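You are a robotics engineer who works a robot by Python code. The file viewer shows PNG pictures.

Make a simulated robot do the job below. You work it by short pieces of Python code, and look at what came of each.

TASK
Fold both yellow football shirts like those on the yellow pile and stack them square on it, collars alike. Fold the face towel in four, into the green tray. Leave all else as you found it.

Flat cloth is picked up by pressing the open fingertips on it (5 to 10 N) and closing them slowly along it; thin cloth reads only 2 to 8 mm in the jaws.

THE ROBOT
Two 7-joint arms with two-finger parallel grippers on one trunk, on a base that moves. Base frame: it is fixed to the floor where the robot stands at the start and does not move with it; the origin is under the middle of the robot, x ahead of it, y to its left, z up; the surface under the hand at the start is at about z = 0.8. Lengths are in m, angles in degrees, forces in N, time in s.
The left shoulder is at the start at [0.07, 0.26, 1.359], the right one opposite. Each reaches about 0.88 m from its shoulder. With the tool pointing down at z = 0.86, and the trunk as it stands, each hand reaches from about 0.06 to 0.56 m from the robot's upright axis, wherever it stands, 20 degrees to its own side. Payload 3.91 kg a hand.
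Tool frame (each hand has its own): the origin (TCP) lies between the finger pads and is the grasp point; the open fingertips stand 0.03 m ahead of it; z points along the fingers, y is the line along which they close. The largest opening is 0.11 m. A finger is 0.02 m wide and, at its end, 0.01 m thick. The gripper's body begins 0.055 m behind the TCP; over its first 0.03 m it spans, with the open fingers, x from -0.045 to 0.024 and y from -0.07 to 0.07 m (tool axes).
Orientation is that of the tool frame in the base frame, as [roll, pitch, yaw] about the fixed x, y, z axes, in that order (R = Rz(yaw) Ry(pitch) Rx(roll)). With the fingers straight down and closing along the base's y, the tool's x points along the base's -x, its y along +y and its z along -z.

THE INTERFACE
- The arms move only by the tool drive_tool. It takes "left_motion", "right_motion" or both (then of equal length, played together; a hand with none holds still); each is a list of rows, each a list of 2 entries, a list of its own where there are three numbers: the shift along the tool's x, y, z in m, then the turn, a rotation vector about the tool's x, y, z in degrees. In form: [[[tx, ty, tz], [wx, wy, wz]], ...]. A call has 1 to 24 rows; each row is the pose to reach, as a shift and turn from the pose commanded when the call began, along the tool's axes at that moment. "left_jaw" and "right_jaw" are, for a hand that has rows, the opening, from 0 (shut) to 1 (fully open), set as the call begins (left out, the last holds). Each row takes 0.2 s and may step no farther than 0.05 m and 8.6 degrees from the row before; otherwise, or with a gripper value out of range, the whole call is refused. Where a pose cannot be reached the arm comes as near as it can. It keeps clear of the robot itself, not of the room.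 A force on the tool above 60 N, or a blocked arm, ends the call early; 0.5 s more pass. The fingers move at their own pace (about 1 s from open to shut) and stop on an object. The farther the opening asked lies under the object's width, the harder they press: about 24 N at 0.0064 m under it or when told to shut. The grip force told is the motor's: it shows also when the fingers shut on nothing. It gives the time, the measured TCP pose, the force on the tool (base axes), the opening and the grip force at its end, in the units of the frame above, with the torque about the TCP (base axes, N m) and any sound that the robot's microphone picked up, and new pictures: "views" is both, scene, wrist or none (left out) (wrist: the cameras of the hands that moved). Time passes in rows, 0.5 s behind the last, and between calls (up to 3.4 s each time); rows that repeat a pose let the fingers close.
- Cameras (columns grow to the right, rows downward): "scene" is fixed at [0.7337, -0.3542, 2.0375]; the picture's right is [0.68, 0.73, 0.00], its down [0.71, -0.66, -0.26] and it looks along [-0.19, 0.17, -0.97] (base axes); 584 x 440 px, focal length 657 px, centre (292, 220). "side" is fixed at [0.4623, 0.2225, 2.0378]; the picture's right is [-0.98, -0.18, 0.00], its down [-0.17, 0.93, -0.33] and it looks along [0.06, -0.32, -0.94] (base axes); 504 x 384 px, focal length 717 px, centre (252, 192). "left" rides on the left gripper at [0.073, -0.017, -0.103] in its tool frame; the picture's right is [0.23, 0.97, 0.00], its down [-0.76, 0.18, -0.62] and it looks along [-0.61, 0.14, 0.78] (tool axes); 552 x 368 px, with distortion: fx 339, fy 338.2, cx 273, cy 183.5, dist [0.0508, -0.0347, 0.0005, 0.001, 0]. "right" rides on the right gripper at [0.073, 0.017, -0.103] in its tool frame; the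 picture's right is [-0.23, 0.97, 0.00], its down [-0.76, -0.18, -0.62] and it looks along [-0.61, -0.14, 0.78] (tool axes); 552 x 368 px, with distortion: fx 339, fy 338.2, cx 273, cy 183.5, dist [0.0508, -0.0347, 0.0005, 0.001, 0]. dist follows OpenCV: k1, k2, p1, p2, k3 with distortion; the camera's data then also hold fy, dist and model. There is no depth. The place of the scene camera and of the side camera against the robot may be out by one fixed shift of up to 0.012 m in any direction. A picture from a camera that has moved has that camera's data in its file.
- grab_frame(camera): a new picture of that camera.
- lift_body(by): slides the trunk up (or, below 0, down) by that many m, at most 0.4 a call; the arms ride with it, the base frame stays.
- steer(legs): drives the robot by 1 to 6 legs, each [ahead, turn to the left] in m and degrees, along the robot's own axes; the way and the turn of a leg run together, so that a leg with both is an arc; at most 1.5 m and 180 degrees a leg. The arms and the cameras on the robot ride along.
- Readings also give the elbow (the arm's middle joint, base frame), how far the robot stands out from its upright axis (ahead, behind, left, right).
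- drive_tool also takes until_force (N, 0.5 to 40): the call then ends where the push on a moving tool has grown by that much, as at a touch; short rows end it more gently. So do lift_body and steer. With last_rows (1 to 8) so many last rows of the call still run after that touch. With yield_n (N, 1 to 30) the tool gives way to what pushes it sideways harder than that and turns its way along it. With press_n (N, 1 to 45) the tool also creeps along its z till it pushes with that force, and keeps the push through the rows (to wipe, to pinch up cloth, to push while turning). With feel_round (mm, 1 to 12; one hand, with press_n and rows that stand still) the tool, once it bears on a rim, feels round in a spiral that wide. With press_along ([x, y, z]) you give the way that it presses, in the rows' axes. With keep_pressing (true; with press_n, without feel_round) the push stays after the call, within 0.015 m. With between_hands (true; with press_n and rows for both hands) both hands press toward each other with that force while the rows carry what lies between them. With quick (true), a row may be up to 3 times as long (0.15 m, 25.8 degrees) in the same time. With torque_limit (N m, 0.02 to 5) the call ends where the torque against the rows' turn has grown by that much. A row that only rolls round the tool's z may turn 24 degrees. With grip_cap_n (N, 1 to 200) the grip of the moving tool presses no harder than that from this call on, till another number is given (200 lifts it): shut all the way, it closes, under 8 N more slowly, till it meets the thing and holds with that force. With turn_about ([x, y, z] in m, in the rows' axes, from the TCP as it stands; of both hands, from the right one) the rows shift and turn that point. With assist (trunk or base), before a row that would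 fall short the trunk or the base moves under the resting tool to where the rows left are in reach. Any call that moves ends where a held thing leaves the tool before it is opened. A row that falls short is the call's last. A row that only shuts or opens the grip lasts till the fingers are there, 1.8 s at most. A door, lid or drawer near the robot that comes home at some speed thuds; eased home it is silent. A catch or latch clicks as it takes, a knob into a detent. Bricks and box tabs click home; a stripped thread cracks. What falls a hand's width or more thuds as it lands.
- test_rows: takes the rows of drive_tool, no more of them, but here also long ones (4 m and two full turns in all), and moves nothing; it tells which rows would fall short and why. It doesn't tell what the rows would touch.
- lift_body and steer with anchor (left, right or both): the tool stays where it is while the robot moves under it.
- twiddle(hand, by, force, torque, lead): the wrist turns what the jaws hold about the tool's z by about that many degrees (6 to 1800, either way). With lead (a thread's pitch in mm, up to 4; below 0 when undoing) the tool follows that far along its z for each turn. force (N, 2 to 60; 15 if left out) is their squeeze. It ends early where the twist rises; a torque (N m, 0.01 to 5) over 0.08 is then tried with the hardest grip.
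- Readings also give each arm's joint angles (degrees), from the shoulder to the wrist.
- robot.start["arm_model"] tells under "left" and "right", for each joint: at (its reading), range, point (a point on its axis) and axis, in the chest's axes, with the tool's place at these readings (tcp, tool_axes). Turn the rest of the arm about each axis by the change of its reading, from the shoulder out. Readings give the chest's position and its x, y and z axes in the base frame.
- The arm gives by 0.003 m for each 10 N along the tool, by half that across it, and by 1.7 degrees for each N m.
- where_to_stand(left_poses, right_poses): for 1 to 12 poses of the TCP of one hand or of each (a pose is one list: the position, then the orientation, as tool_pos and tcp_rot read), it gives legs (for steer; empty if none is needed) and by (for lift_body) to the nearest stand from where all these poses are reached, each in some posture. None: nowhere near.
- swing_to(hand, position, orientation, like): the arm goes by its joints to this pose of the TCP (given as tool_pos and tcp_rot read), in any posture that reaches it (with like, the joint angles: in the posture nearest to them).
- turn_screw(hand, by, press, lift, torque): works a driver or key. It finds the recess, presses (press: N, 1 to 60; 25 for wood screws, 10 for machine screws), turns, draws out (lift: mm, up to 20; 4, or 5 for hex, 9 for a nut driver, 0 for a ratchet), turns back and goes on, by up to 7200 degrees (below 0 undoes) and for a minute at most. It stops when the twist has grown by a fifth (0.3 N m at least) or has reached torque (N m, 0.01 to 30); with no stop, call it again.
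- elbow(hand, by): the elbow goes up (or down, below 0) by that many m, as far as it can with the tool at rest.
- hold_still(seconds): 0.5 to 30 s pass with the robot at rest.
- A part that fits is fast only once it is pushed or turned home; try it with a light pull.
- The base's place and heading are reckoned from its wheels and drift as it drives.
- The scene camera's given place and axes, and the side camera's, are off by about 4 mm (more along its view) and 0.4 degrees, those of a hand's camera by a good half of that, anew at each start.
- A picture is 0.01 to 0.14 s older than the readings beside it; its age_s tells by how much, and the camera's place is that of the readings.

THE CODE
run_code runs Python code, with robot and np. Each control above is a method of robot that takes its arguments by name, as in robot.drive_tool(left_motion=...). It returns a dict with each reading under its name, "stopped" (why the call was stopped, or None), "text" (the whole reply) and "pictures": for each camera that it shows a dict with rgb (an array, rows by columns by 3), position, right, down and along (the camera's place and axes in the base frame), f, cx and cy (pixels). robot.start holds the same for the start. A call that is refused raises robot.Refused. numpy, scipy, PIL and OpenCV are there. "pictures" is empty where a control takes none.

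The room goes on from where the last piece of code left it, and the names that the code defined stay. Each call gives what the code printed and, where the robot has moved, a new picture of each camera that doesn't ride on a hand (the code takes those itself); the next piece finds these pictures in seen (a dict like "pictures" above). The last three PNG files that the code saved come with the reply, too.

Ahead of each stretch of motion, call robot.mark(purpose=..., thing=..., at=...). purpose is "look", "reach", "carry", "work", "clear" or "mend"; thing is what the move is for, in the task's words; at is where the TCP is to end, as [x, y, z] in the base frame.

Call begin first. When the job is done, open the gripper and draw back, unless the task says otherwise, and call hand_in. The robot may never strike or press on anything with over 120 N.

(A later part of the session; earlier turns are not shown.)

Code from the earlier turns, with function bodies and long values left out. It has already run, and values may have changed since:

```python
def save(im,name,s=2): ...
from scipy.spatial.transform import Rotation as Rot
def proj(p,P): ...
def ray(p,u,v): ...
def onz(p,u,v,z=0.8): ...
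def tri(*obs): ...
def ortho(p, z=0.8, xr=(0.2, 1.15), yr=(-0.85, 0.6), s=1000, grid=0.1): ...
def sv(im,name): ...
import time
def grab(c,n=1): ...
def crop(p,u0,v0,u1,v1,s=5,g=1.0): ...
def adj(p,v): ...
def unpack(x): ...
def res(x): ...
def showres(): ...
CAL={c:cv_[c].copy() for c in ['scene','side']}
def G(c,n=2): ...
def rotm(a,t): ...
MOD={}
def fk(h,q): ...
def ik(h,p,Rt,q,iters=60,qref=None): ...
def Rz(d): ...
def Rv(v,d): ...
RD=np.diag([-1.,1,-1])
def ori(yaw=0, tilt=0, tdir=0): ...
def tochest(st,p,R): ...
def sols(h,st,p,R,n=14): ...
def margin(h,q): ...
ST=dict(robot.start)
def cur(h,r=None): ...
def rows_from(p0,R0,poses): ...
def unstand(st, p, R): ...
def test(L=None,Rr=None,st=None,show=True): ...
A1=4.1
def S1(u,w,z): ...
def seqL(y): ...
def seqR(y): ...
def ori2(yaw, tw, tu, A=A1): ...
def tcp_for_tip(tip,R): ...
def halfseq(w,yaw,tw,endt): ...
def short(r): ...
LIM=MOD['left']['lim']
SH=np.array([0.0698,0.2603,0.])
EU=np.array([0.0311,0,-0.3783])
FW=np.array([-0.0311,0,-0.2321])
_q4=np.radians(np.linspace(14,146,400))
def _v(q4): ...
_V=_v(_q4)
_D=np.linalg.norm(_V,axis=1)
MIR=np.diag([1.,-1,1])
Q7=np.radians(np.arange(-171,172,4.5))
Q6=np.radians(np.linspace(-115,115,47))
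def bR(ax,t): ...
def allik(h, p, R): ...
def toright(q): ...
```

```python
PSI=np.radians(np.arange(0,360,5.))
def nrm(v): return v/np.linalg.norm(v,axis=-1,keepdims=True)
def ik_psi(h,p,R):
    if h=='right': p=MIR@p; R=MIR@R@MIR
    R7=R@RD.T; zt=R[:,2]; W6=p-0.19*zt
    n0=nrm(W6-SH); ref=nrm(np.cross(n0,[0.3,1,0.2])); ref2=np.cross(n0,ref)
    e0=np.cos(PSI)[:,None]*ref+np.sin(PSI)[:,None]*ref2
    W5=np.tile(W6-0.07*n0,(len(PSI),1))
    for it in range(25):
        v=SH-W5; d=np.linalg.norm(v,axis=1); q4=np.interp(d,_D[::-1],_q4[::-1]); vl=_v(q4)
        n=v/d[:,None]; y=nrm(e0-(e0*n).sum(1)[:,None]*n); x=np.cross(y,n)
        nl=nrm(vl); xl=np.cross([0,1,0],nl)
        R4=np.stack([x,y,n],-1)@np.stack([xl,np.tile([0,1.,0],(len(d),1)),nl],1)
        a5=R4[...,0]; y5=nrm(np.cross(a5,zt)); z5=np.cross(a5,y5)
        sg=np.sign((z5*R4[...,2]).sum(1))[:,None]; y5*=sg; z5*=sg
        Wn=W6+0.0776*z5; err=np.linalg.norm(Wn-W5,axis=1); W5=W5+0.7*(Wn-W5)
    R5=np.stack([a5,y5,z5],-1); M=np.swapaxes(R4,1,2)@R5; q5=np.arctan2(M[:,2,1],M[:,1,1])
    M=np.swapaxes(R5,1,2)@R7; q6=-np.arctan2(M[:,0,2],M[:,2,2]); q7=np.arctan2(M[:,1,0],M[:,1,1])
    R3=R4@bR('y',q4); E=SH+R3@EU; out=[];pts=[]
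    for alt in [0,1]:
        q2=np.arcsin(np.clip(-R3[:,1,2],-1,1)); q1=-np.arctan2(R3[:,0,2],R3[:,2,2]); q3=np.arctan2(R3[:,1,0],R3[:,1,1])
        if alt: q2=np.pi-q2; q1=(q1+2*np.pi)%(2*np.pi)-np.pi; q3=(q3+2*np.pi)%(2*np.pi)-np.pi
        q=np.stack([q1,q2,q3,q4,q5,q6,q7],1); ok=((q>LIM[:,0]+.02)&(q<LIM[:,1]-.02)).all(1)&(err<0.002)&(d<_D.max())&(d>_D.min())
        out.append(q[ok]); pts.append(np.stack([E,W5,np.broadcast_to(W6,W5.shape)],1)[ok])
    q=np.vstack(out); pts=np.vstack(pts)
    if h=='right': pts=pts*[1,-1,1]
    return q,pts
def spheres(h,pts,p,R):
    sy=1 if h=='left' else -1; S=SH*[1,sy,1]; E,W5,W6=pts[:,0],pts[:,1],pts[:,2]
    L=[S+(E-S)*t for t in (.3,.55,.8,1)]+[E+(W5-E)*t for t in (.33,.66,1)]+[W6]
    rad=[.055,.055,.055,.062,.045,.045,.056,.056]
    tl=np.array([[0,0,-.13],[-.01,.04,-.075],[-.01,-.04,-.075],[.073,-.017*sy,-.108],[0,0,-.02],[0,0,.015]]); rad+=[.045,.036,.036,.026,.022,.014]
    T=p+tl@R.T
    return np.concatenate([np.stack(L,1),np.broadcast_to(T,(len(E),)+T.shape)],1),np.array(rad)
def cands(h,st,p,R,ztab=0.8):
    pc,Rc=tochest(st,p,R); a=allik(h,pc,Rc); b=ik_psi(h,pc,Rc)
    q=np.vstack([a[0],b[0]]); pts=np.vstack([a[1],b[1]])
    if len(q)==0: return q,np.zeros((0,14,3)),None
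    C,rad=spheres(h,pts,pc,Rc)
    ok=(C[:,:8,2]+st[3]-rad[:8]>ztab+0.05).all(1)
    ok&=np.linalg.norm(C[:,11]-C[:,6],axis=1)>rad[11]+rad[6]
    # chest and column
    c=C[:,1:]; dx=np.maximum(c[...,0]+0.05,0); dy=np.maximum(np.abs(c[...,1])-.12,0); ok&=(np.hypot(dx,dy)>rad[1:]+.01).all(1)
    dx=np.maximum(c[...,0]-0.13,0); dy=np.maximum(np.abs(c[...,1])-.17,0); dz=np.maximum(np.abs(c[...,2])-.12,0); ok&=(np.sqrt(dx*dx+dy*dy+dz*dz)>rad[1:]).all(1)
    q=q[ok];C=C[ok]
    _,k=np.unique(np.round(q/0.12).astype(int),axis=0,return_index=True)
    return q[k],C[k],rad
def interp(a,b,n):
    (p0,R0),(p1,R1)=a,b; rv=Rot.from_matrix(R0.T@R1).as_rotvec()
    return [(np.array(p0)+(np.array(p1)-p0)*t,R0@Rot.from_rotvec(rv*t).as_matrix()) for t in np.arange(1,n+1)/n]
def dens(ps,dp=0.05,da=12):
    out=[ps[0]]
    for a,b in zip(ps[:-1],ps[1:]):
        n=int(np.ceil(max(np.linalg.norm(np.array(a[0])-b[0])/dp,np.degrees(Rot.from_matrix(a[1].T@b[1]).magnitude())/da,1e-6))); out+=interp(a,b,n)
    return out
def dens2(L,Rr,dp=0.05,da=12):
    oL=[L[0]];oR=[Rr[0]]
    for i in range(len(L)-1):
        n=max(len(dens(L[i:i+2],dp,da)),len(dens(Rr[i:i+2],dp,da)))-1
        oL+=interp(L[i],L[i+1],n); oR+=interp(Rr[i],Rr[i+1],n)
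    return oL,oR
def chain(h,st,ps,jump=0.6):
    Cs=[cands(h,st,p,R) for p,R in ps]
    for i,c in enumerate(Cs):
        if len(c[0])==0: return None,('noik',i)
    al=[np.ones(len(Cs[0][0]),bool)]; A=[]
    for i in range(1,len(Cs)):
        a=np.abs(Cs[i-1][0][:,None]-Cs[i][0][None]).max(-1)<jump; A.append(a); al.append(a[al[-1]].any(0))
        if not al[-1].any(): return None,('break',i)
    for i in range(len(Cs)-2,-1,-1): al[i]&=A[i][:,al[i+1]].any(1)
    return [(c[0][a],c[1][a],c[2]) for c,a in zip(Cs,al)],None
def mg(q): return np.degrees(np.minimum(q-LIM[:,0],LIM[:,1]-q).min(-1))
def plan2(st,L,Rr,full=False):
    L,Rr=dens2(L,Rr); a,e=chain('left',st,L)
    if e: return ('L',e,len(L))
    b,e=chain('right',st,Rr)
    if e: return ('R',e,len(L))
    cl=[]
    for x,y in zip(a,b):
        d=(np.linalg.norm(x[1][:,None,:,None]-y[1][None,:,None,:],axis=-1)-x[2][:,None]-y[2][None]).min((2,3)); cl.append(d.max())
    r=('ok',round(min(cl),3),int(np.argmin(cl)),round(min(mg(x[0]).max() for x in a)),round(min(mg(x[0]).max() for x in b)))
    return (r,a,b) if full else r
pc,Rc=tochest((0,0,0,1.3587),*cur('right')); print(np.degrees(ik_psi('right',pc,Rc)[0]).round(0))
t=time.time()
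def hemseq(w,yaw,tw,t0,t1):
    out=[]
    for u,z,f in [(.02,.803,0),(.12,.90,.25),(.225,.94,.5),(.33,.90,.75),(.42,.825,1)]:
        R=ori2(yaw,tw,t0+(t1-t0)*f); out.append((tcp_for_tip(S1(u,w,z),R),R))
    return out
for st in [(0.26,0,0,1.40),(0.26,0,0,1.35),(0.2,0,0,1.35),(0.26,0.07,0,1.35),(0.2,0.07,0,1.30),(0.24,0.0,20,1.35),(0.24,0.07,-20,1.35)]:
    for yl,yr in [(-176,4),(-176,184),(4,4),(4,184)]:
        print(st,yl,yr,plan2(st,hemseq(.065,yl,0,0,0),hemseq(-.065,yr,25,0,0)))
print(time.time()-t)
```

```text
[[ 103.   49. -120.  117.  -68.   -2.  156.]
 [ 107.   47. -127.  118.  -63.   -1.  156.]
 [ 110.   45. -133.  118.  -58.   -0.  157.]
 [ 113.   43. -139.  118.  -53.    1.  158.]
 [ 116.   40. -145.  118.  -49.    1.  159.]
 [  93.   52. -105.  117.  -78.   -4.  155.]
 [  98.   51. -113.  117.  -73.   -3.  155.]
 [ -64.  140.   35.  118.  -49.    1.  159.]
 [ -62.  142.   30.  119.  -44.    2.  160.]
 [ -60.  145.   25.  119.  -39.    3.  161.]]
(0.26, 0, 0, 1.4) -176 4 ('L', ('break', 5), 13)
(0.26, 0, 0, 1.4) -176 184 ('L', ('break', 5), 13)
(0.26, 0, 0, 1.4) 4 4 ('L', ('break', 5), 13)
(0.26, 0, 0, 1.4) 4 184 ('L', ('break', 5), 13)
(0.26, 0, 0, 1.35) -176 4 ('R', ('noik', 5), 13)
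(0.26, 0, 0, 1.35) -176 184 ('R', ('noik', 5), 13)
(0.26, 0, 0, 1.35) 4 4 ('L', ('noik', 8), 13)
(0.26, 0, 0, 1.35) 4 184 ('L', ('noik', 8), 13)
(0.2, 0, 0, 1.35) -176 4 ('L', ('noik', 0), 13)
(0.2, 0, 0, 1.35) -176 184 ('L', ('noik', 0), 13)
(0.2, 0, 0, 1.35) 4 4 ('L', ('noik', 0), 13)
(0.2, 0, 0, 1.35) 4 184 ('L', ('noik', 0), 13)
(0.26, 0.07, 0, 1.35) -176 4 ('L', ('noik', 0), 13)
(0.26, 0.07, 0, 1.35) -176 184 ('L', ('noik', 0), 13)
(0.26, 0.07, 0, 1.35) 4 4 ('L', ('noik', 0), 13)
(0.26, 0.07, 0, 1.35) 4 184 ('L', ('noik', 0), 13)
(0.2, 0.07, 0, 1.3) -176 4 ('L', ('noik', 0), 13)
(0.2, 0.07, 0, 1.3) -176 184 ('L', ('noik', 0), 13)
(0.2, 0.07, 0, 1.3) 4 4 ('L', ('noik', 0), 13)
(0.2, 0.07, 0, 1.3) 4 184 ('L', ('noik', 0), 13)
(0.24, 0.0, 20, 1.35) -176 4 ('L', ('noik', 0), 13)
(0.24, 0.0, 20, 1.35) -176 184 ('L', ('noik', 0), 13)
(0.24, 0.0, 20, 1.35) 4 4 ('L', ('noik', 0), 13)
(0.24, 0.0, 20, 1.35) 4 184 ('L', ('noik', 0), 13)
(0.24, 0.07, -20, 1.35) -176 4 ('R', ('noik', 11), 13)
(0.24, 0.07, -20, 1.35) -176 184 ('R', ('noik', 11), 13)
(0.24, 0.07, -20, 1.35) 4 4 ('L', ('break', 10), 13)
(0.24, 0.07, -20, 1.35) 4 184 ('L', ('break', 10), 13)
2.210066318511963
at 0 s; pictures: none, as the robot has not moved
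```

```python
def rmap(dz,tilt=0,tdir=0,yaw=-110):
    lines=[]
    for x in np.arange(0.75,0.09,-0.05):
        s='%.2f '%x
        for y in np.arange(0.45,-0.36,-0.05):
            R=ori(yaw,tilt,tdir); q,C,_=cands('left',(0,0,0,0.83+dz),tcp_for_tip([x,y,0.803],R),R,ztab=0.8 if dz>0.42 else 0.7)
            if len(q)==0: s+='.'
            else:
                a=(np.abs(q[:,2])<np.radians(60)).any(); b=(q[:,2]<-np.radians(60)).any(); c=(q[:,2]>np.radians(60)).any()
                s+='#' if a and b else 'a' if a else 'b' if b else 'c'
        lines.append(s)
    return lines
for cfgs in [[(0.59,0,0),(0.53,0,0),(0.45,0,0),(0.38,0,0),(0.30,0,0)],[(0.53,20,0),(0.45,20,0),(0.38,20,0),(0.53,20,-90),(0.45,20,-90)],[(0.45,40,0),(0.35,40,0),(0.45,35,-45),(0.53,20,180),(0.53,20,90)]]:
    M=[rmap(*c) for c in cfgs]; print(cfgs, 'y from .45 to -.35')
    for ls in zip(*M): print('   '.join(ls))
```

```text
[(0.59, 0, 0), (0.53, 0, 0), (0.45, 0, 0), (0.38, 0, 0), (0.3, 0, 0)] y from .45 to -.35
0.75 .................   0.75 .................   0.75 .................   0.75 .................   0.75 ....a............
0.70 .................   0.70 .................   0.70 ..aaaa...........   0.70 aaaa#aaa.........   0.70 aa#####aa........
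0.65 .................   0.65 .aaaaaa..........   0.65 ########aa.......   0.65 #########a.......   0.65 bbbbbbbb##.......
0.60 .a####aa.........   0.60 #########a.......   0.60 ##########a......   0.60 ##bbbbb###a......   0.60 bbbbbbbbbbb......
0.55 #########a.......   0.55 ##########a......   0.55 ###########......   0.55 bbbbbbbbb##......   0.55 ##bbbbbbbbb......
0.50 ##########a......   0.50 ###########a.....   0.50 ############.....   0.50 bbbbbbbbbbb#.....   0.50 ###bbbbbbbbb.....
0.45 ############.....   0.45 ############.....   0.45 bbbbbbbb####.....   0.45 #bbbbbbbbbbb.....   0.45 ###bbbbbbbbb.....
0.40 ############.....   0.40 ############.....   0.40 #bbbbbbbbb##.....   0.40 ##bbbbbbbbbb.....   0.40 ####bbbbbbbb.....
0.35 #############....   0.35 ############a....   0.35 #bbbbbbbbbb##....   0.35 ##bbbbbbbbbb.....   0.35 ####bbbbbbbb.....
0.30 #############....   0.30 #############....   0.30 ##bbbbbbbbbbb....   0.30 ###bbbbbbbbb.....   0.30 #a.....bbbbb.....
0.25 ############b....   0.25 ##########bbb....   0.25 ##b###bbbbb......   0.25 #b.....bbbb......   0.25 ........bbb......
0.20 ###########bbb...   0.20 #########bbbbb...   0.20 #######bbbb......   0.20 a.......bb.......   0.20 .........b.......
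0.15 ###########bbb...   0.15 #######bbbbbbb...   0.15 a#a...abb........   0.15 .................   0.15 .................
0.10 ##########bbbb...   0.10 ####b.bbb..bbb...   0.10 ##.....b.........   0.10 .................   0.10 .................
[(0.53, 20, 0), (0.45, 20, 0), (0.38, 20, 0), (0.53, 20, -90), (0.45, 20, -90)] y from .45 to -.35
0.75 .................   0.75 .######a.........   0.75 ########aa.......   0.75 .................   0.75 .................
0.70 ########.........   0.70 #########a.......   0.70 ##########a......   0.70 .................   0.70 ....aaa..........
0.65 ##########.......   0.65 ###########......   0.65 ###########a.....   0.65 ...a####.........   0.65 .#########a......
0.60 ############.....   0.60 ############.....   0.60 ############.....   0.60 a##########......   0.60 ############.....
0.55 ############.....   0.55 #############....   0.55 ############a....   0.55 ############.....   0.55 #############....
0.50 #############....   0.50 #############....   0.50 #############....   0.50 #############....   0.50 #############b...
0.45 ############b....   0.45 #############....   0.45 ##########bbb....   0.45 ##############...   0.45 ###########b##...
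0.40 ###########bb....   0.40 #########bbbb....   0.40 ########bbb.b....   0.40 ##############...   0.40 ############b#...
0.35 ##########bbbb...   0.35 ####bb##bbbbbb...   0.35 ####a##bbb.......   0.35 ##############...   0.35 ######b######b...
0.30 ########b##bbb...   0.30 #######bb...b....   0.30 ##...............   0.30 ###############..   0.30 ######b#######...
0.25 ########bbbbbb...   0.25 ###b..#..........   0.25 #................   0.25 ###############..   0.25 ##############...
0.20 ########...bbb...   0.20 ###..............   0.20 .................   0.20 #############bb..   0.20 #############bb..
0.15 ######bb...bbb...   0.15 ##a..............   0.15 .................   0.15 ############bbb..   0.15 #a###.b##b#bbbb..
0.10 ######bbb..bb....   0.10 ##a..............   0.10 .................   0.10 ##########bbbbb..   0.10 ####....##bbbbb..
[(0.45, 40, 0), (0.35, 40, 0), (0.45, 35, -45), (0.53, 20, 180), (0.53, 20, 90)] y from .45 to -.35
0.75 ##########.......   0.75 ############.....   0.75 ..########.......   0.75 .................   0.75 .................
0.70 ###########b.....   0.70 ############.....   0.70 ############.....   0.70 .................   0.70 .................
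0.65 ############.....   0.65 ############b....   0.65 #############....   0.65 .................   0.65 aaaaa............
0.60 ############b....   0.60 ###########bb....   0.60 ##############...   0.60 .................   0.60 ######aa.........
0.55 ############b....   0.55 ##########b#bb...   0.55 ###############..   0.55 aaaaaaaa.........   0.55 ########aa.......
0.50 ###########bbb...   0.50 ########bbbb#b...   0.50 ###############..   0.50 #########a.......   0.50 #########a.......
0.45 ###########bbb...   0.45 ######abb...bb...   0.45 ###############..   0.45 ##bbbbb###a......   0.45 ##########a......
0.40 ########aa#bbb...   0.40 ###b.............   0.40 ##############bb.   0.40 bbbbbbbb###......   0.40 ###########......
0.35 #######a....bb...   0.35 ##...............   0.35 #############bbb.   0.35 bbbbbbbbb##b.....   0.35 #######bbbbb.....
0.30 ######aa.........   0.30 #................   0.30 ###########bbbbb.   0.30 bbbbbbbbbb##.....   0.30 ######bbb..b.....
0.25 ######a..........   0.25 b................   0.25 ##########bbbbbb.   0.25 bbbbbbbbbb##.....   0.25 #####bbbb........
0.20 ######...........   0.20 .................   0.20 #########bbbbbb..   0.20 #bbbbbbbbb###....   0.20 ####bbbb.........
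0.15 ######...........   0.15 .................   0.15 ########bbbbbbb..   0.15 ##bbbbbbb####....   0.15 ###b.bb..........
0.10 ######...........   0.10 b................   0.10 ########.........   0.10 ##########bbb....   0.10 ##b..............
at 0 s; pictures: none, as the robot has not moved
```

```python
def sidefold(u,w0,wf,yaw,endt,h=0.72,n=6):
    sg=np.sign(w0); r=abs(w0)-wf; out=[]
    R=ori2(yaw,0,0); out.append((tcp_for_tip(S1(u,w0,.85),R),R))
    for f in np.linspace(0,1,n+1):
        R=ori2(yaw,sg*endt*f,0); out.append((tcp_for_tip(S1(u,sg*(wf+r*np.cos(np.pi*f)),.803+h*r*np.sin(np.pi*f)+0.012*f),R),R))
    return out
def hem2(w,yaw,tw0,tw1,t0,t1,fs):
    out=[]
    for u,z,f in [(.02,.803,0),(.12,.90,.25),(.225,.94,.5),(.33,.90,.75),(.42,.825,1)]:
        if f<fs[0] or f>fs[1]: continue
        R=ori2(yaw,tw0+(tw1-tw0)*f,t0+(t1-t0)*f); out.append((tcp_for_tip(S1(u,w,z),R),R))
    return out
for b in [(0.22,-0.05),(0.23,-0.08),(0.21,-0.08)]:
  for zc in [1.3587,1.32]:
    for hd in [0,8]:
        st=(*b,hd,zc)
        print(st,plan2(st,sidefold(.305,.215,.09,-86,40),sidefold(.02,.15,.09,94,40)),plan2(st,sidefold(.305,-.215,.09,-86,20),sidefold(.02,-.15,.09,94,20)))
print('hem fold, left near')
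for hd in [0,10,20,25,30,40]:
    st=(0.22,-0.06,hd,1.3587)
    for yl,yr in [(4,184),(-176,184)]:
        print(hd,yl,yr,[plan2(st,hem2(-.065,yl,25,25,0,t1,fs),hem2(.065,yr,0,0,0,t1,fs)) for fs,t1 in [((0,.5),0),((.5,1),0),((.5,1),-20),((0,1),30)]])
```

```text
(0.22, -0.05, 0, 1.3587) ('ok', np.float64(0.13), 11, 2, 19) ('ok', np.float64(0.141), 0, 8, 18)
(0.22, -0.05, 8, 1.3587) ('ok', np.float64(0.177), 6, 18, 26) ('ok', np.float64(0.132), 0, 12, 18)
(0.22, -0.05, 0, 1.32) ('L', ('break', 11), 13) ('L', ('break', 3), 13)
(0.22, -0.05, 8, 1.32) ('L', ('break', 12), 13) ('ok', np.float64(0.135), 1, 5, 13)
(0.23, -0.08, 0, 1.3587) ('ok', np.float64(0.177), 8, 19, 16) ('ok', np.float64(0.151), 2, 6, 19)
(0.23, -0.08, 8, 1.3587) ('ok', np.float64(0.177), 6, 17, 26) ('ok', np.float64(0.131), 0, 10, 18)
(0.23, -0.08, 0, 1.32) ('L', ('noik', 11), 13) ('L', ('noik', 0), 13)
(0.23, -0.08, 8, 1.32) ('ok', np.float64(0.177), 6, 17, 21) ('ok', np.float64(0.119), 0, 2, 15)
(0.21, -0.08, 0, 1.3587) ('ok', np.float64(0.177), 8, 21, 14) ('ok', np.float64(0.154), 0, 8, 19)
(0.21, -0.08, 8, 1.3587) ('ok', np.float64(0.177), 8, 15, 25) ('ok', np.float64(0.141), 0, 12, 19)
(0.21, -0.08, 0, 1.32) ('L', ('break', 12), 13) ('L', ('break', 3), 13)
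(0.21, -0.08, 8, 1.32) ('ok', np.float64(0.177), 8, 17, 22) ('ok', np.float64(0.145), 1, 5, 17)
hem fold, left near
0 4 184 [('R', ('noik', 6), 7), ('L', ('break', 4), 7), ('L', ('break', 2), 7), ('L', ('noik', 3), 13)]
0 -176 184 [('R', ('noik', 6), 7), ('L', ('break', 4), 7), ('L', ('break', 2), 7), ('L', ('noik', 3), 13)]
10 4 184 [('ok', np.float64(0.082), 3, 7, 11), ('R', ('noik', 2), 7), ('L', ('break', 2), 7), ('L', ('noik', 4), 13)]
10 -176 184 [('ok', np.float64(0.051), 3, 8, 11), ('R', ('noik', 2), 7), ('R', ('noik', 1), 7), ('L', ('noik', 4), 13)]
20 4 184 [('ok', np.float64(0.082), 5, 9, 22), ('R', ('noik', 4), 7), ('L', ('break', 2), 7), ('L', ('noik', 5), 13)]
20 -176 184 [('ok', np.float64(0.051), 5, 9, 22), ('R', ('noik', 4), 7), ('R', ('noik', 3), 7), ('L', ('noik', 5), 13)]
25 4 184 [('ok', np.float64(0.082), 1, 7, 22), ('R', ('noik', 6), 7), ('L', ('break', 2), 7), ('L', ('noik', 6), 13)]
25 -176 184 [('ok', np.float64(0.051), 1, 7, 22), ('R', ('noik', 6), 7), ('R', ('noik', 4), 7), ('L', ('noik', 6), 13)]
30 4 184 [('ok', np.float64(0.082), 4, 4, 22), ('R', ('break', 6), 7), ('L', ('break', 2), 7), ('ok', np.float64(0.082), 2, 2, 27)]
30 -176 184 [('ok', np.float64(0.051), 4, 4, 22), ('R', ('break', 6), 7), ('R', ('noik', 5), 7), ('ok', np.float64(0.051), 10, 2, 27)]
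40 4 184 [('L', ('noik', 0), 7), ('ok', np.float64(0.082), 6, 15, 15), ('R', ('noik', 6), 7), ('L', ('noik', 0), 13)]
40 -176 184 [('L', ('noik', 0), 7), ('ok', np.float64(0.051), 0, 15, 15), ('R', ('noik', 6), 7), ('L', ('noik', 0), 13)]
at 0 s; pictures: none, as the robot has not moved
```

```python
KEYS=['time_s','left_tool_pos','left_tcp_rot','left_force','left_opening','left_gripper_force','left_joint angles','right_tool_pos','right_tcp_rot','right_force','right_opening','right_gripper_force','right_joint angles','robot x, y, heading','chest position']
def upd(r,show=True):
    global ST
    ST={**ST,**{k:v for k,v in r.items() if k!='pictures'}}
    if show:
        known=('left_','right_','time_s','trunk travel','robot x','stands out','chest')
        extra=[l for l in r['text'].split('\n') if not l.startswith(known)]
        print('t',r.get('time_s'),'stopped:',r['stopped'],extra,'base',r.get('robot x, y, heading'),'zc',r.get('chest position',[0,0,0])[2])
        for h in ['left','right']:
            print('  ',h[0].upper(),r.get(h+'_tool_pos'),r.get(h+'_tcp_rot'),'F',r.get(h+'_force'),'op',r.get(h+'_opening'),'g',r.get(h+'_gripper_force'),'q',[round(a) for a in r.get(h+'_joint angles',[])])
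    return r
robot.mark(purpose='reach',thing='flat yellow football shirt',at=[0.845,0.174,0.83])
r=upd(robot.steer(legs=[[0.118,-35],[0.118,43]]))
print(r['text'])
pl=G('left',2); pr=G('right',2)
save(np.vstack([pl['rgb'],pr['rgb']]),'wr.png',1.8)
```

```text
t 4.5 stopped: None [] base [0.2161, -0.063, 9.3] zc 1.3587
   L [0.8329, 0.0939, 1.0404] [-180.0, 0.0, -170.6] F [0.1, 0.0, -0.2] op 0.1099 g 0.0 q [46, -15, -14, 66, 0, -115, 21]
   R [0.7149, -0.3268, 1.0467] [180.0, -0.2, -170.7] F [-0.1, 0.4, 0.1] op 0.1099 g 0.1 q [97, 51, -111, 117, -74, -3, 155]
time_s: 4.5
left_tool_pos: [0.8329, 0.0939, 1.0404]
left_tcp_rot: [-180.0, 0.0, -170.6]
left_force: [0.1, 0.0, -0.2]
left_moment: [0.01, 0.0, 0.0]
left_opening: 0.1099
left_gripper_force: 0.0
left_joint angles: [46.5, -15.0, -13.6, 66.3, -0.4, -114.6, 20.6]
left_elbow: [0.543, 0.149, 1.13]
right_tool_pos: [0.7149, -0.3268, 1.0467]
right_tcp_rot: [180.0, -0.2, -170.7]
right_force: [-0.1, 0.4, 0.1]
right_moment: [-0.05, -0.03, 0.0]
right_opening: 0.1099
right_gripper_force: 0.1
right_joint angles: [96.9, 50.8, -110.9, 117.1, -74.3, -3.0, 155.1]
right_elbow: [0.632, -0.536, 1.379]
trunk travel left (down, up): [-0.869, 0.071]
robot x, y, heading: [0.2161, -0.063, 9.3]
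stands out: [0.68, 0.28, 0.33, 0.61]
chest position: [0.2193, -0.0611, 1.3587]
chest axes: [[0.9867, 0.1622, -0.0008], [-0.1622, 0.9867, -0.0003], [0.0008, 0.0005, 1.0]]
at 5 s; pictures: scene, side, wr.png
```

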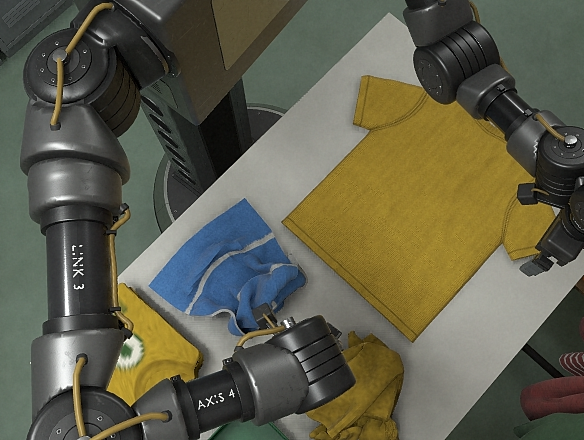

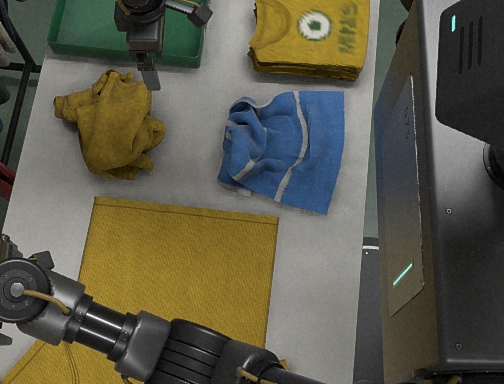

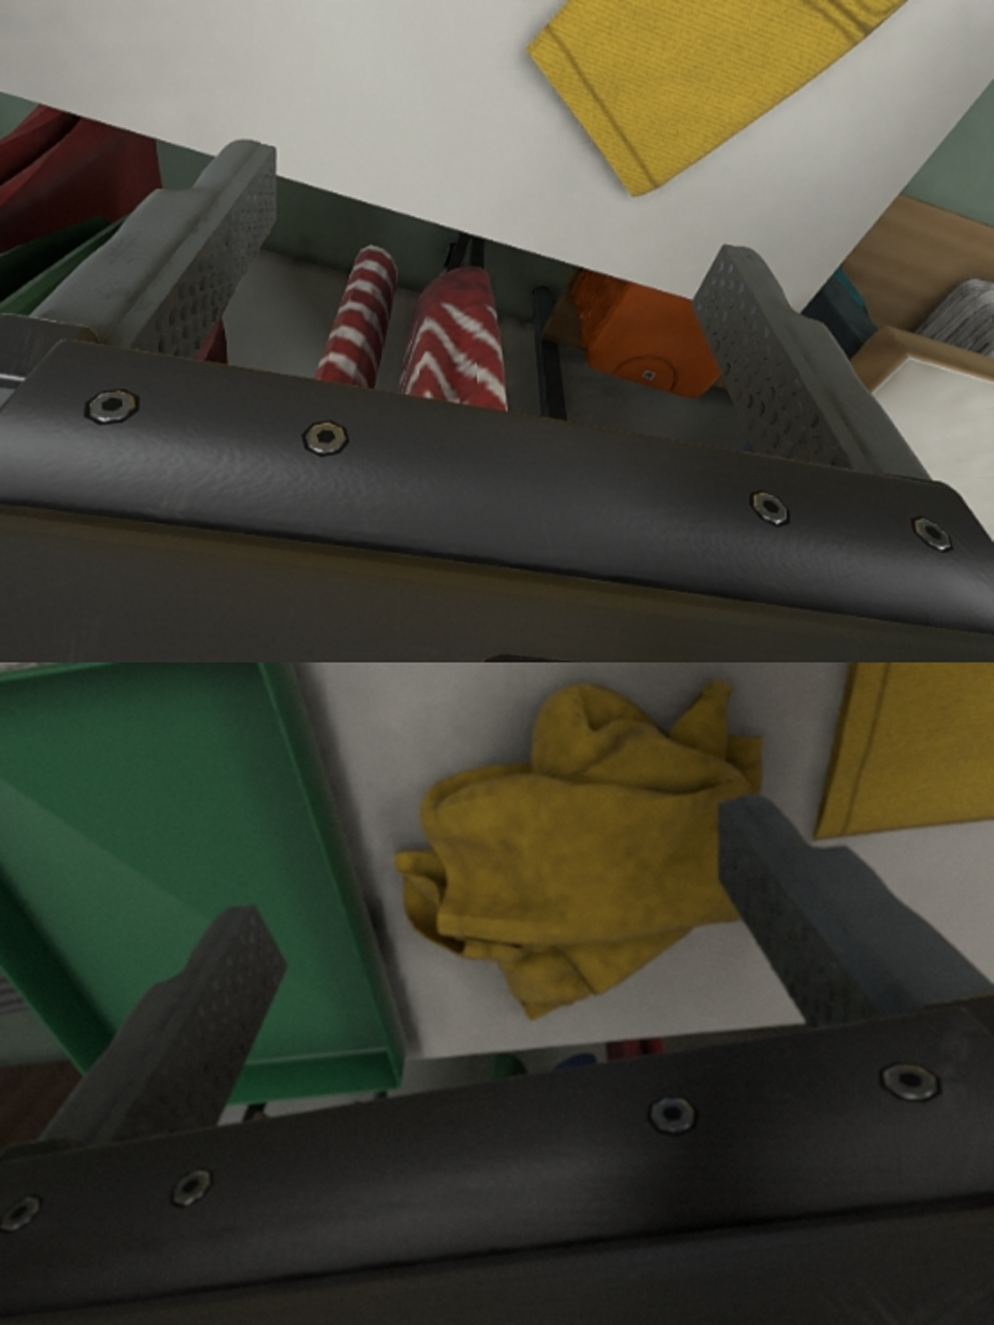

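```python
print('slLo',onz(pl,528/1.8,49/1.8,0.803),'exp .8376 .1153')
print('slHi',onz(pl,633/1.8,197/1.8,0.803),'exp .8883 .2106')
print('hemF',onz(pr,816/1.8,(838-662.4)/1.8,0.803),'exp .8178 -.1339')
def stand():
    c=ST['chest position']; return (c[0],c[1],ST['robot x, y, heading'][2],c[2])
st=stand()
for yl in [-86,-70]:
    r_,a,b=plan2(st,sidefold(.305,.215,.09,yl,40),sidefold(.02,.15,.09,94,40),True); print(r_)
    print(np.degrees(a[0][0]).round(0)); print(np.degrees(a[-1][0]).round(0))
sc=G('scene'); sd=G('side')
sv(ortho(sc,z=0.802,xr=(0.3,1.0),yr=(-0.45,0.4),s=1600,grid=0.05),'b.png')
sv(np.hstack([ortho(pr,z=0.802,xr=(0.62,1.05),yr=(-0.75,-0.05),s=1600,grid=0.05)]),'a.png')
```

```text
slLo [0.8344 0.1146 0.803 ] exp .8376 .1153
slHi [0.8859 0.2081 0.803 ] exp .8883 .2106
hemF [ 0.809  -0.1396  0.803 ] exp .8178 -.1339
('ok', np.float64(0.177), 6, 15, 26)
[[  45.  -10.   -9.   41.   13.  -87.  -94.]
 [  45.   -8.   -9.   42.   -7.  -87.  -76.]
 [  44.   -9.   -9.   42.    3.  -87.  -86.]
 [  44.  -10.   -9.   42.    8.  -87.  -90.]
 [  46.  -13.   -8.   38.   27.  -84. -108.]
 [  48.  -14.   -6.   33.   36.  -81. -117.]
 [  47.  -13.   -7.   36.   32.  -83. -112.]
 [  49.  -15.   -5.   32.   38.  -80. -119.]
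 [  45.  -11.   -9.   40.   18.  -86.  -99.]
 [  45.  -12.   -9.   39.   23.  -85. -104.]
 [  46.  -12.   -9.   39.   24.  -85. -105.]
 [  50.  -15.   -3.   30.   41.  -79. -122.]
 [  51.   -4.  -12.   31.  -40.  -79.  -45.]
 [  49.   -5.  -11.   34.  -36.  -82.  -50.]
 [  48.   -5.  -10.   36.  -31.  -83.  -54.]
 [  48.   -6.   -9.   37.  -29.  -84.  -56.]
 [  47.   -6.   -9.   38.  -27.  -85.  -58.]
 [  46.   -6.   -8.   39.  -22.  -86.  -63.]
 [  45.   -8.   -8.   41.  -12.  -87.  -72.]
 [  54.  -17.    5.   22.   48.  -71. -130.]
 [  52.  -16.    0.   27.   44.  -76. -126.]
 [  52.  -16.    1.   27.   45.  -75. -126.]
 [  53.   -4.  -16.   27.  -45.  -75.  -39.]
 [  53.   -4.  -15.   28.  -44.  -76.  -40.]]
[[ -18.    2.  -26.  112.   29.  -52. -102.]
 [ -19.    1.  -24.  112.   28.  -52. -104.]
 [ -20.   -1.  -22.  113.   27.  -51. -105.]
 [ -15.    8.  -34.  112.   34.  -53.  -96.]
 [ -17.    6.  -30.  112.   32.  -53.  -99.]
 [ -11.   15.  -43.  112.   40.  -55.  -90.]
 [ -14.   11.  -36.  112.   36.  -54.  -94.]
 [  -9.   17.  -46.  112.   41.  -56.  -88.]
 [  -4.   22.  -55.  112.   46.  -57.  -82.]
 [  -7.   19.  -50.  112.   44.  -56.  -86.]
 [  -2.   24.  -60.  111.   48.  -58.  -79.]
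 [  -3.   22.  -57.  112.   47.  -58.  -81.]
 [   2.   25.  -65.  111.   50.  -59.  -76.]
 [   6.   28.  -72.  111.   53.  -61.  -72.]
 [   4.   27.  -68.  111.   51.  -60.  -74.]
 [   5.   27.  -70.  111.   52.  -60.  -73.]
 [  17.   31.  -87.  111.   58.  -64.  -63.]
 [  12.   29.  -80.  111.   56.  -63.  -68.]
 [  22.   31.  -95.  111.   60.  -66.  -58.]
 [  23.   31.  -97.  111.   60.  -66.  -57.]
 [  20.   31.  -92.  111.   59.  -65.  -60.]
 [  27.   31. -102.  110.   62.  -67.  -54.]
 [  31.   31. -108.  110.   63.  -69.  -50.]
 [  69.    6. -145.  112.  -47.  -78.   99.]
 [  69.    5. -146.  111.  -50.  -78.  104.]
 [  69.    9. -144.  112.  -40.  -79.   90.]
 [  69.    8. -145.  112.  -44.  -78.   94.]
 [  69.   10. -144.  112.  -36.  -79.   86.]
 [  69.   11. -144.  112.  -32.  -79.   81.]
 [  69.   12. -144.  113.  -28.  -79.   76.]]
('ok', np.float64(0.177), 6, 16, 26)
[[  44.   -8.   -9.   42.   -4.  -87.  -63.]
 [  44.   -9.   -9.   42.    1.  -87.  -68.]
 [  44.   -9.   -9.   42.    6.  -87.  -72.]
 [  44.  -10.   -9.   42.   11.  -87.  -76.]
 [  47.  -13.   -8.   36.   30.  -84.  -94.]
 [  48.  -14.   -6.   34.   34.  -82.  -99.]
 [  49.  -15.   -4.   32.   39.  -80. -104.]
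 [  45.  -11.   -9.   41.   16.  -86.  -81.]
 [  45.  -11.   -9.   40.   21.  -86.  -86.]
 [  46.  -12.   -9.   38.   25.  -85.  -90.]
 [  51.  -16.   -2.   29.   43.  -77. -108.]
 [  52.  -16.    0.   27.   45.  -75. -110.]
 [  50.   -4.  -12.   32.  -38.  -80.  -30.]
 [  50.   -5.  -11.   33.  -37.  -81.  -32.]
 [  49.   -5.  -10.   35.  -33.  -83.  -36.]
 [  47.   -6.   -9.   37.  -29.  -84.  -40.]
 [  47.   -6.   -9.   39.  -24.  -85.  -44.]
 [  46.   -7.   -8.   40.  -19.  -86.  -50.]
 [  47.   -6.   -9.   39.  -24.  -85.  -45.]
 [  45.   -7.   -8.   41.  -14.  -87.  -54.]
 [  54.   -4.  -16.   26.  -45.  -75.  -22.]
 [  52.   -4.  -13.   30.  -42.  -78.  -27.]
 [  57.   -3.  -20.   21.  -49.  -70.  -18.]]
[[ -18.    3.  -27.  112.   30.  -52.  -86.]
 [ -20.   -2.  -21.  113.   25.  -51.  -90.]
 [ -16.    8.  -33.  112.   34.  -53.  -81.]
 [ -17.    5.  -30.  112.   32.  -53.  -83.]
 [ -13.   13.  -39.  112.   38.  -54.  -76.]
 [ -11.   15.  -43.  112.   40.  -55.  -74.]
 [ -14.   11.  -38.  112.   37.  -54.  -78.]
 [  -9.   17.  -46.  112.   41.  -56.  -72.]
 [  -5.   21.  -53.  112.   45.  -57.  -68.]
 [  -7.   19.  -50.  112.   44.  -56.  -69.]
 [  -1.   24.  -61.  111.   49.  -59.  -63.]
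 [  -2.   24.  -60.  111.   48.  -58.  -63.]
 [   2.   26.  -65.  111.   50.  -59.  -60.]
 [   9.   29.  -76.  111.   54.  -62.  -54.]
 [   4.   27.  -68.  111.   51.  -60.  -58.]
 [   4.   27.  -68.  111.   51.  -60.  -58.]
 [   5.   27.  -70.  111.   52.  -60.  -57.]
 [  16.   31.  -86.  111.   57.  -64.  -48.]
 [  14.   30.  -83.  111.   57.  -63.  -50.]
 [  24.   31.  -98.  110.   61.  -66.  -40.]
 [  19.   31.  -91.  111.   59.  -65.  -45.]
 [  20.   31.  -92.  111.   59.  -65.  -44.]
 [  29.   31. -105.  110.   62.  -68.  -36.]
 [  31.   31. -109.  110.   62.  -69.  -33.]
 [  69.    7. -145.  112.  -45.  -78.  112.]
 [  69.    6. -145.  111.  -49.  -78.  117.]
 [  69.    8. -144.  112.  -42.  -78.  108.]
 [  69.   10. -144.  112.  -38.  -79.  104.]
 [  69.   11. -144.  112.  -34.  -79.   99.]
 [  69.   13. -144.  113.  -25.  -79.   90.]
 [  69.   12. -144.  112.  -30.  -79.   94.]
 [  68.   13. -144.  113.  -21.  -79.   86.]]
at 5 s; pictures: b.png, a.png
```

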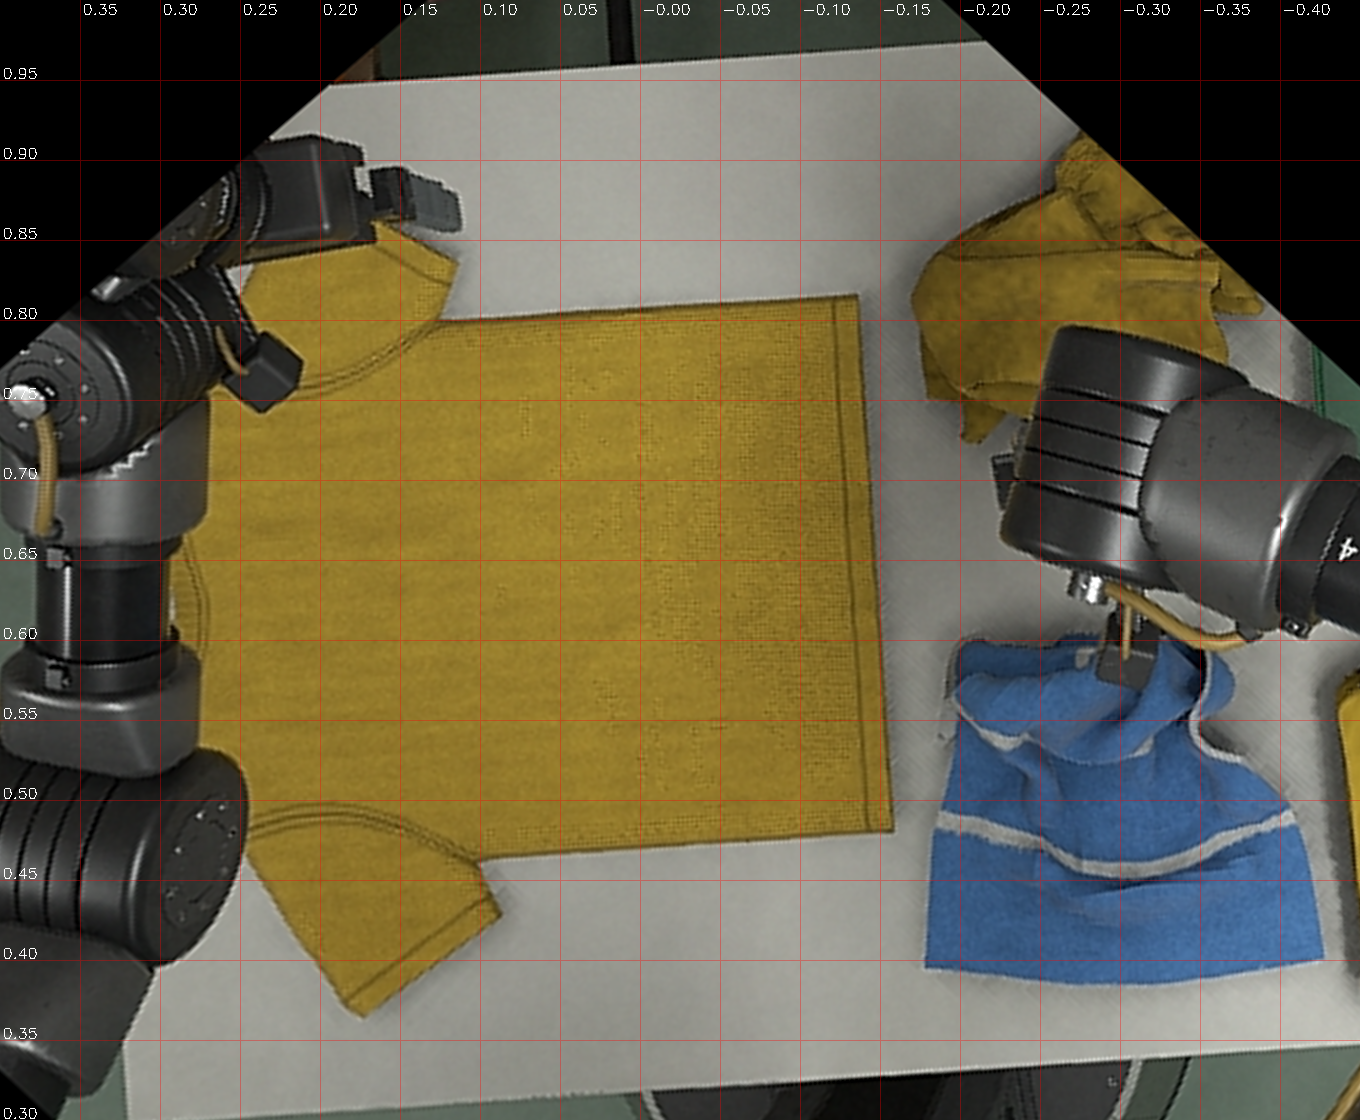

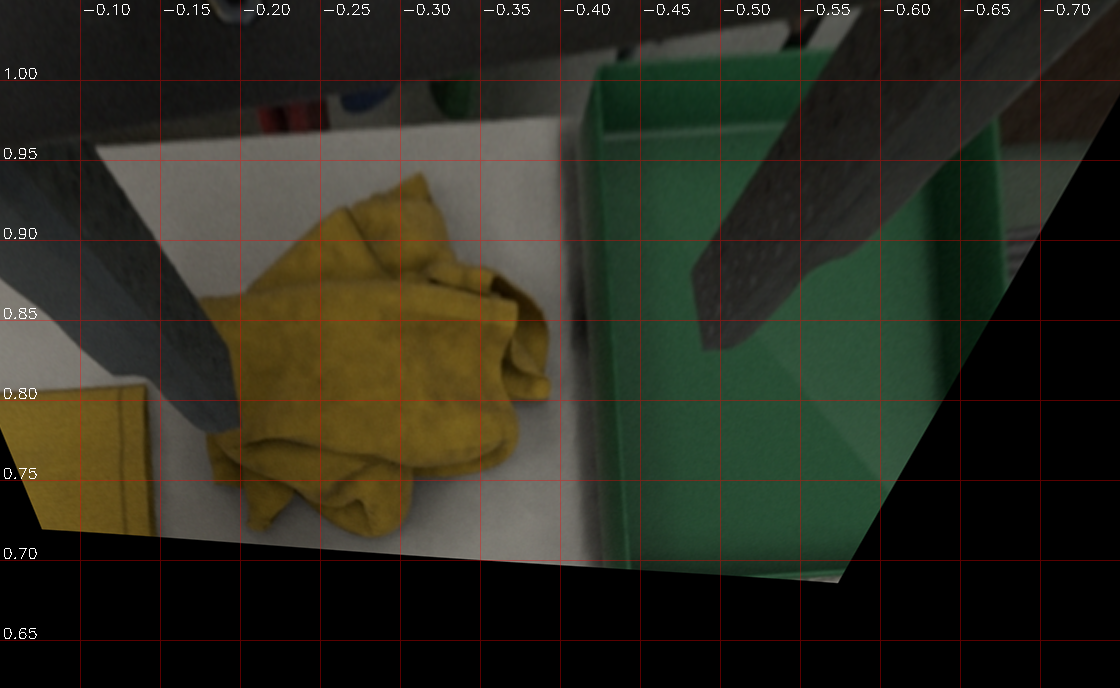

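```python
from scipy.interpolate import PchipInterpolator, CubicSpline
from scipy.spatial.transform import RotationSpline, Slerp
DR=np.array([-0.005,-0.003,0.0])   # told = world + DR (turn about the table's middle)
CT=np.array([0.63,-0.1,0])
def told(p,R): Q=Rz(DR[2]); return Q@(np.array(p)-CT)+CT+[DR[0],DR[1],0],Q@R
def world(p,R): Q=Rz(-DR[2]); return Q@(np.array(p)-[DR[0],DR[1],0]-CT)+CT,Q@R
def now(h): return world(*cur(h))
def G(c,n=2):
    p=grab(c,n)
    if c in CAL: return adj(p,CAL[c])
    q=dict(p); Q=Rz(-DR[2]); q['position']=world(p['position'],np.eye(3))[0]
    for k in ['right','down','along']: q[k]=Q@np.array(p[k])
    return q
def build(paths,v=0.15,w=32,ease=True,n=None):
    # paths: {hand:[(p,R),...]} of equal length; smooth curve through them from where the hands are
    P={h:[now(h)]+list(ps) for h,ps in paths.items()}; m=len(next(iter(P.values())))
    dt=np.array([max(max(np.linalg.norm(np.array(ps[i+1][0])-ps[i][0])/v,np.degrees(Rot.from_matrix(ps[i][1].T@ps[i+1][1]).magnitude())/w) for ps in P.values()) for i in range(m-1)])
    dt=np.maximum(dt,0.02); T=np.r_[0,np.cumsum(dt)]
    N=n or max(1,int(np.ceil(T[-1]/0.2))+(2 if ease and T[-1]>0.3 else 0))
    while True:
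        wt=np.ones(N)
        if ease and N>=4: wt[[0,-1]]=0.35; wt[[1,-2]]=0.75
        s=np.minimum(np.cumsum(wt)/wt.sum()*T[-1],T[-1]); out={}; ok=True
        for h,ps in P.items():
            X=PchipInterpolator(T,np.array([p for p,R in ps]))(s); Rs=Slerp(T,Rot.from_matrix([R for p,R in ps]))(s).as_matrix()
            out[h]=list(zip(X,Rs)); al=[ps[0]]+out[h]
            for a,b in zip(al[:-1],al[1:]):
                if np.linalg.norm(a[0]-b[0])>0.047 or np.degrees(Rot.from_matrix(a[1].T@b[1]).magnitude())>8.1: ok=False
        if ok: return out
        N+=1
def tst(L=None,Rr=None,st=None):
    return short(test([told(*a) for a in L] if L else None,[told(*a) for a in Rr] if Rr else None,st,False))
def go(L=None,R=None,v=0.15,w=32,lj=None,rj=None,check=True,ease=True,hold=0,n=None,show=True,**kw):
    paths={h:ps for h,ps in [('left',L),('right',R)] if ps is not None}
    B=build(paths,v,w,ease,n)
    for h in B: B[h]+= [B[h][-1]]*hold
    N=len(next(iter(B.values())))
    if check:
        idx=np.unique(np.round(np.linspace(0,N-1,min(N,24))).astype(int))
        r=robot.test_rows(**{h+'_motion':rows_from(*cur(h),[told(*B[h][i]) for i in idx]) for h in B})
        if 'fall short' in r['text'] and 'would fall short' in r['text']: raise RuntimeError('%d rows: '%N+r['text'])
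    k=int(np.ceil(N/24)); cuts=np.round(np.linspace(0,N,k+1)).astype(int)
    for a,b in zip(cuts[:-1],cuts[1:]):
        args={h+'_motion':rows_from(*cur(h),[told(*x) for x in B[h][a:b]]) for h in B}
        if lj is not None and 'left' in B: args['left_jaw']=lj
        if rj is not None and 'right' in B: args['right_jaw']=rj
        r=upd(robot.drive_tool(**args,**kw),show and (b==N))
        if r['stopped']:
            if not(show and b==N): upd(r)
            break
    return r
def still(hands,n,lj=None,rj=None,show=True,**kw):
    args={h+'_motion':[[[0,0,0],[0,0,0]]]*n for h in hands}
    if lj is not None: args['left_jaw']=lj
    if rj is not None: args['right_jaw']=rj
    return upd(robot.drive_tool(**args,**kw),show)
TIP=0.03
def T_(tip,R): return (np.array(tip,float)-TIP*R[:,2],R)
def sf(u,w0,w1,yaw,endt,h,z0=.803,z1=.815,n=6,S=S1,A=A1):
    sg=np.sign(w0-w1); out=[]
    for f in np.linspace(0,1,n+1)[1:]:
        R=ori2(yaw,sg*endt*f,0,A); out.append(T_(S(u,w0+(w1-w0)*(1-np.cos(np.pi*f))/2,z0+(z1-z0)*f+h*np.sin(np.pi*f)),R))
    return out
Lpre=[T_(S1(.29,.19,.92),ori(-20)),T_(S1(.3035,.218,.87),ori(-70)),T_(S1(.3035,.218,.83),ori(-86))]
Rpre=[T_([.74,-.22,.95],ori(40)),T_(S1(.02,.1485,.87),ori(80)),T_(S1(.02,.1485,.83),ori(94))]
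print(tst(Lpre,Rpre))
L=Lpre+[T_(S1(.3035,.218,.80),ori(-86))]+sf(.3035,.218,-.025,-86,45,.085)+[T_(S1(.3,-.1,.87),ori(-86,20,0)),T_(S1(.3035,-.218,.83),ori(-86)),T_(S1(.3035,-.218,.80),ori(-86))]+sf(.3035,-.218,.025,-86,25,.085)
Rr=Rpre+[T_(S1(.02,.1485,.80),ori(94))]+sf(.02,.1485,.045,94,45,.035)+[T_(S1(.02,-.05,.87),ori(94,20,0)),T_(S1(.02,-.1485,.83),ori(94)),T_(S1(.02,-.1485,.80),ori(94))]+sf(.02,-.1485,-.045,94,25,.035)
print(tst(L,Rr))
```

```text
left : row 1 (row 1: the arm would meet the robot's body; short by 0.045 m and 12.0 degrees; AP; )
left : row 1, 11, 15, 16, 17, 18, 19 (row 1: the arm would meet the robot's body; short by 0.045 m and 12.0 degrees; AP; )
at 5 s; pictures: scene, side
```

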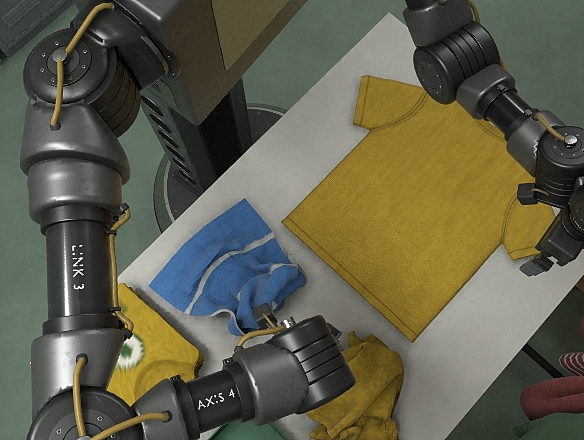

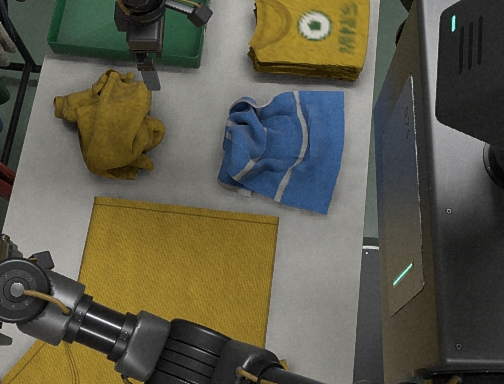

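```python
Lpre=[T_(S1(.27,.215,.93),ori(-10,18,0)),T_(S1(.3035,.22,.87),ori(-60,12,0)),T_(S1(.3035,.218,.825),ori(-86))]
Rpre=[T_([.75,-.21,.955],ori(40)),T_(S1(.02,.1485,.88),ori(80)),T_(S1(.02,.1485,.825),ori(94))]
print(tst(Lpre,Rpre))
robot.mark(purpose='reach',thing='flat yellow shirt: far sleeve and hem corner',at=[float(a) for a in Lpre[-1][0]])
t=time.time()
r=go(Lpre,Rpre,v=0.2,w=38,lj=0.30,rj=0.30)
print(time.time()-t)
def wrists(s=1.8,n=2,g=1.15):
    global pl,pr
    pl=G('left',n); pr=G('right',n)
    save(np.clip(np.vstack([pl['rgb'][:290],pr['rgb'][:290]]).astype(float)*g,0,255).astype(np.uint8),'wr.png',s)
wrists(2)
sv(np.hstack([ortho(pl,z=0.803,xr=(0.74,0.94),yr=(0.07,0.27),s=3500,grid=0.02),ortho(pr,z=0.803,xr=(0.70,0.90),yr=(-0.2,0.0),s=3500,grid=0.02)]),'a.png')
```

```text
every row is in reach
t 8.4 stopped: None ["left joints allow a turn about the tool's z of: [130.0, -290.0]", "right joints allow a turn about the tool's z of: [130.0, -250.0]"] base [0.216, -0.063, 9.3] zc 1.3581
   L [0.8398, 0.1692, 0.8552] [-179.9, 0.2, 93.9] F [-0.1, 0.0, -0.1] op 0.033 g 0.2 q [52, -5, -15, 26, -34, -74, -49]
   R [0.7908, -0.1187, 0.8548] [-179.9, 0.2, -85.9] F [-0.4, 0.4, 0.0] op 0.033 g 0.0 q [80, 8, -128, 68, -49, 4, 70]
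2.7854514122009277
Traceback (most recent call last):
  File "code18", line 14, in <module>
    sv(np.hstack([ortho(pl,z=0.803,xr=(0.74,0.94),yr=(0.07,0.27),s=3500,grid=0.02),ortho(pr,z=0.803,xr=(0.70,0.90),yr=(-0.2,0.0),s=3500,grid=0.02)]),'a.png')
       ~~~~~~~~~^^^^^^^^^^^^^^^^^^^^^^^^^^^^^^^^^^^^^^^^^^^^^^^^^^^^^^^^^^^^^^^^^^^^^^^^^^^^^^^^^^^^^^^^^^^^^^^^^^^^^^^^^^^^^^^^^^^^^^^^^^^^^^^^^^^^
ValueError: all the input array dimensions except for the concatenation axis must match exactly, but along dimension 0, the array at index 0 has size 699 and the array at index 1 has size 700
at 8 s; pictures: scene, side, wr.png
```

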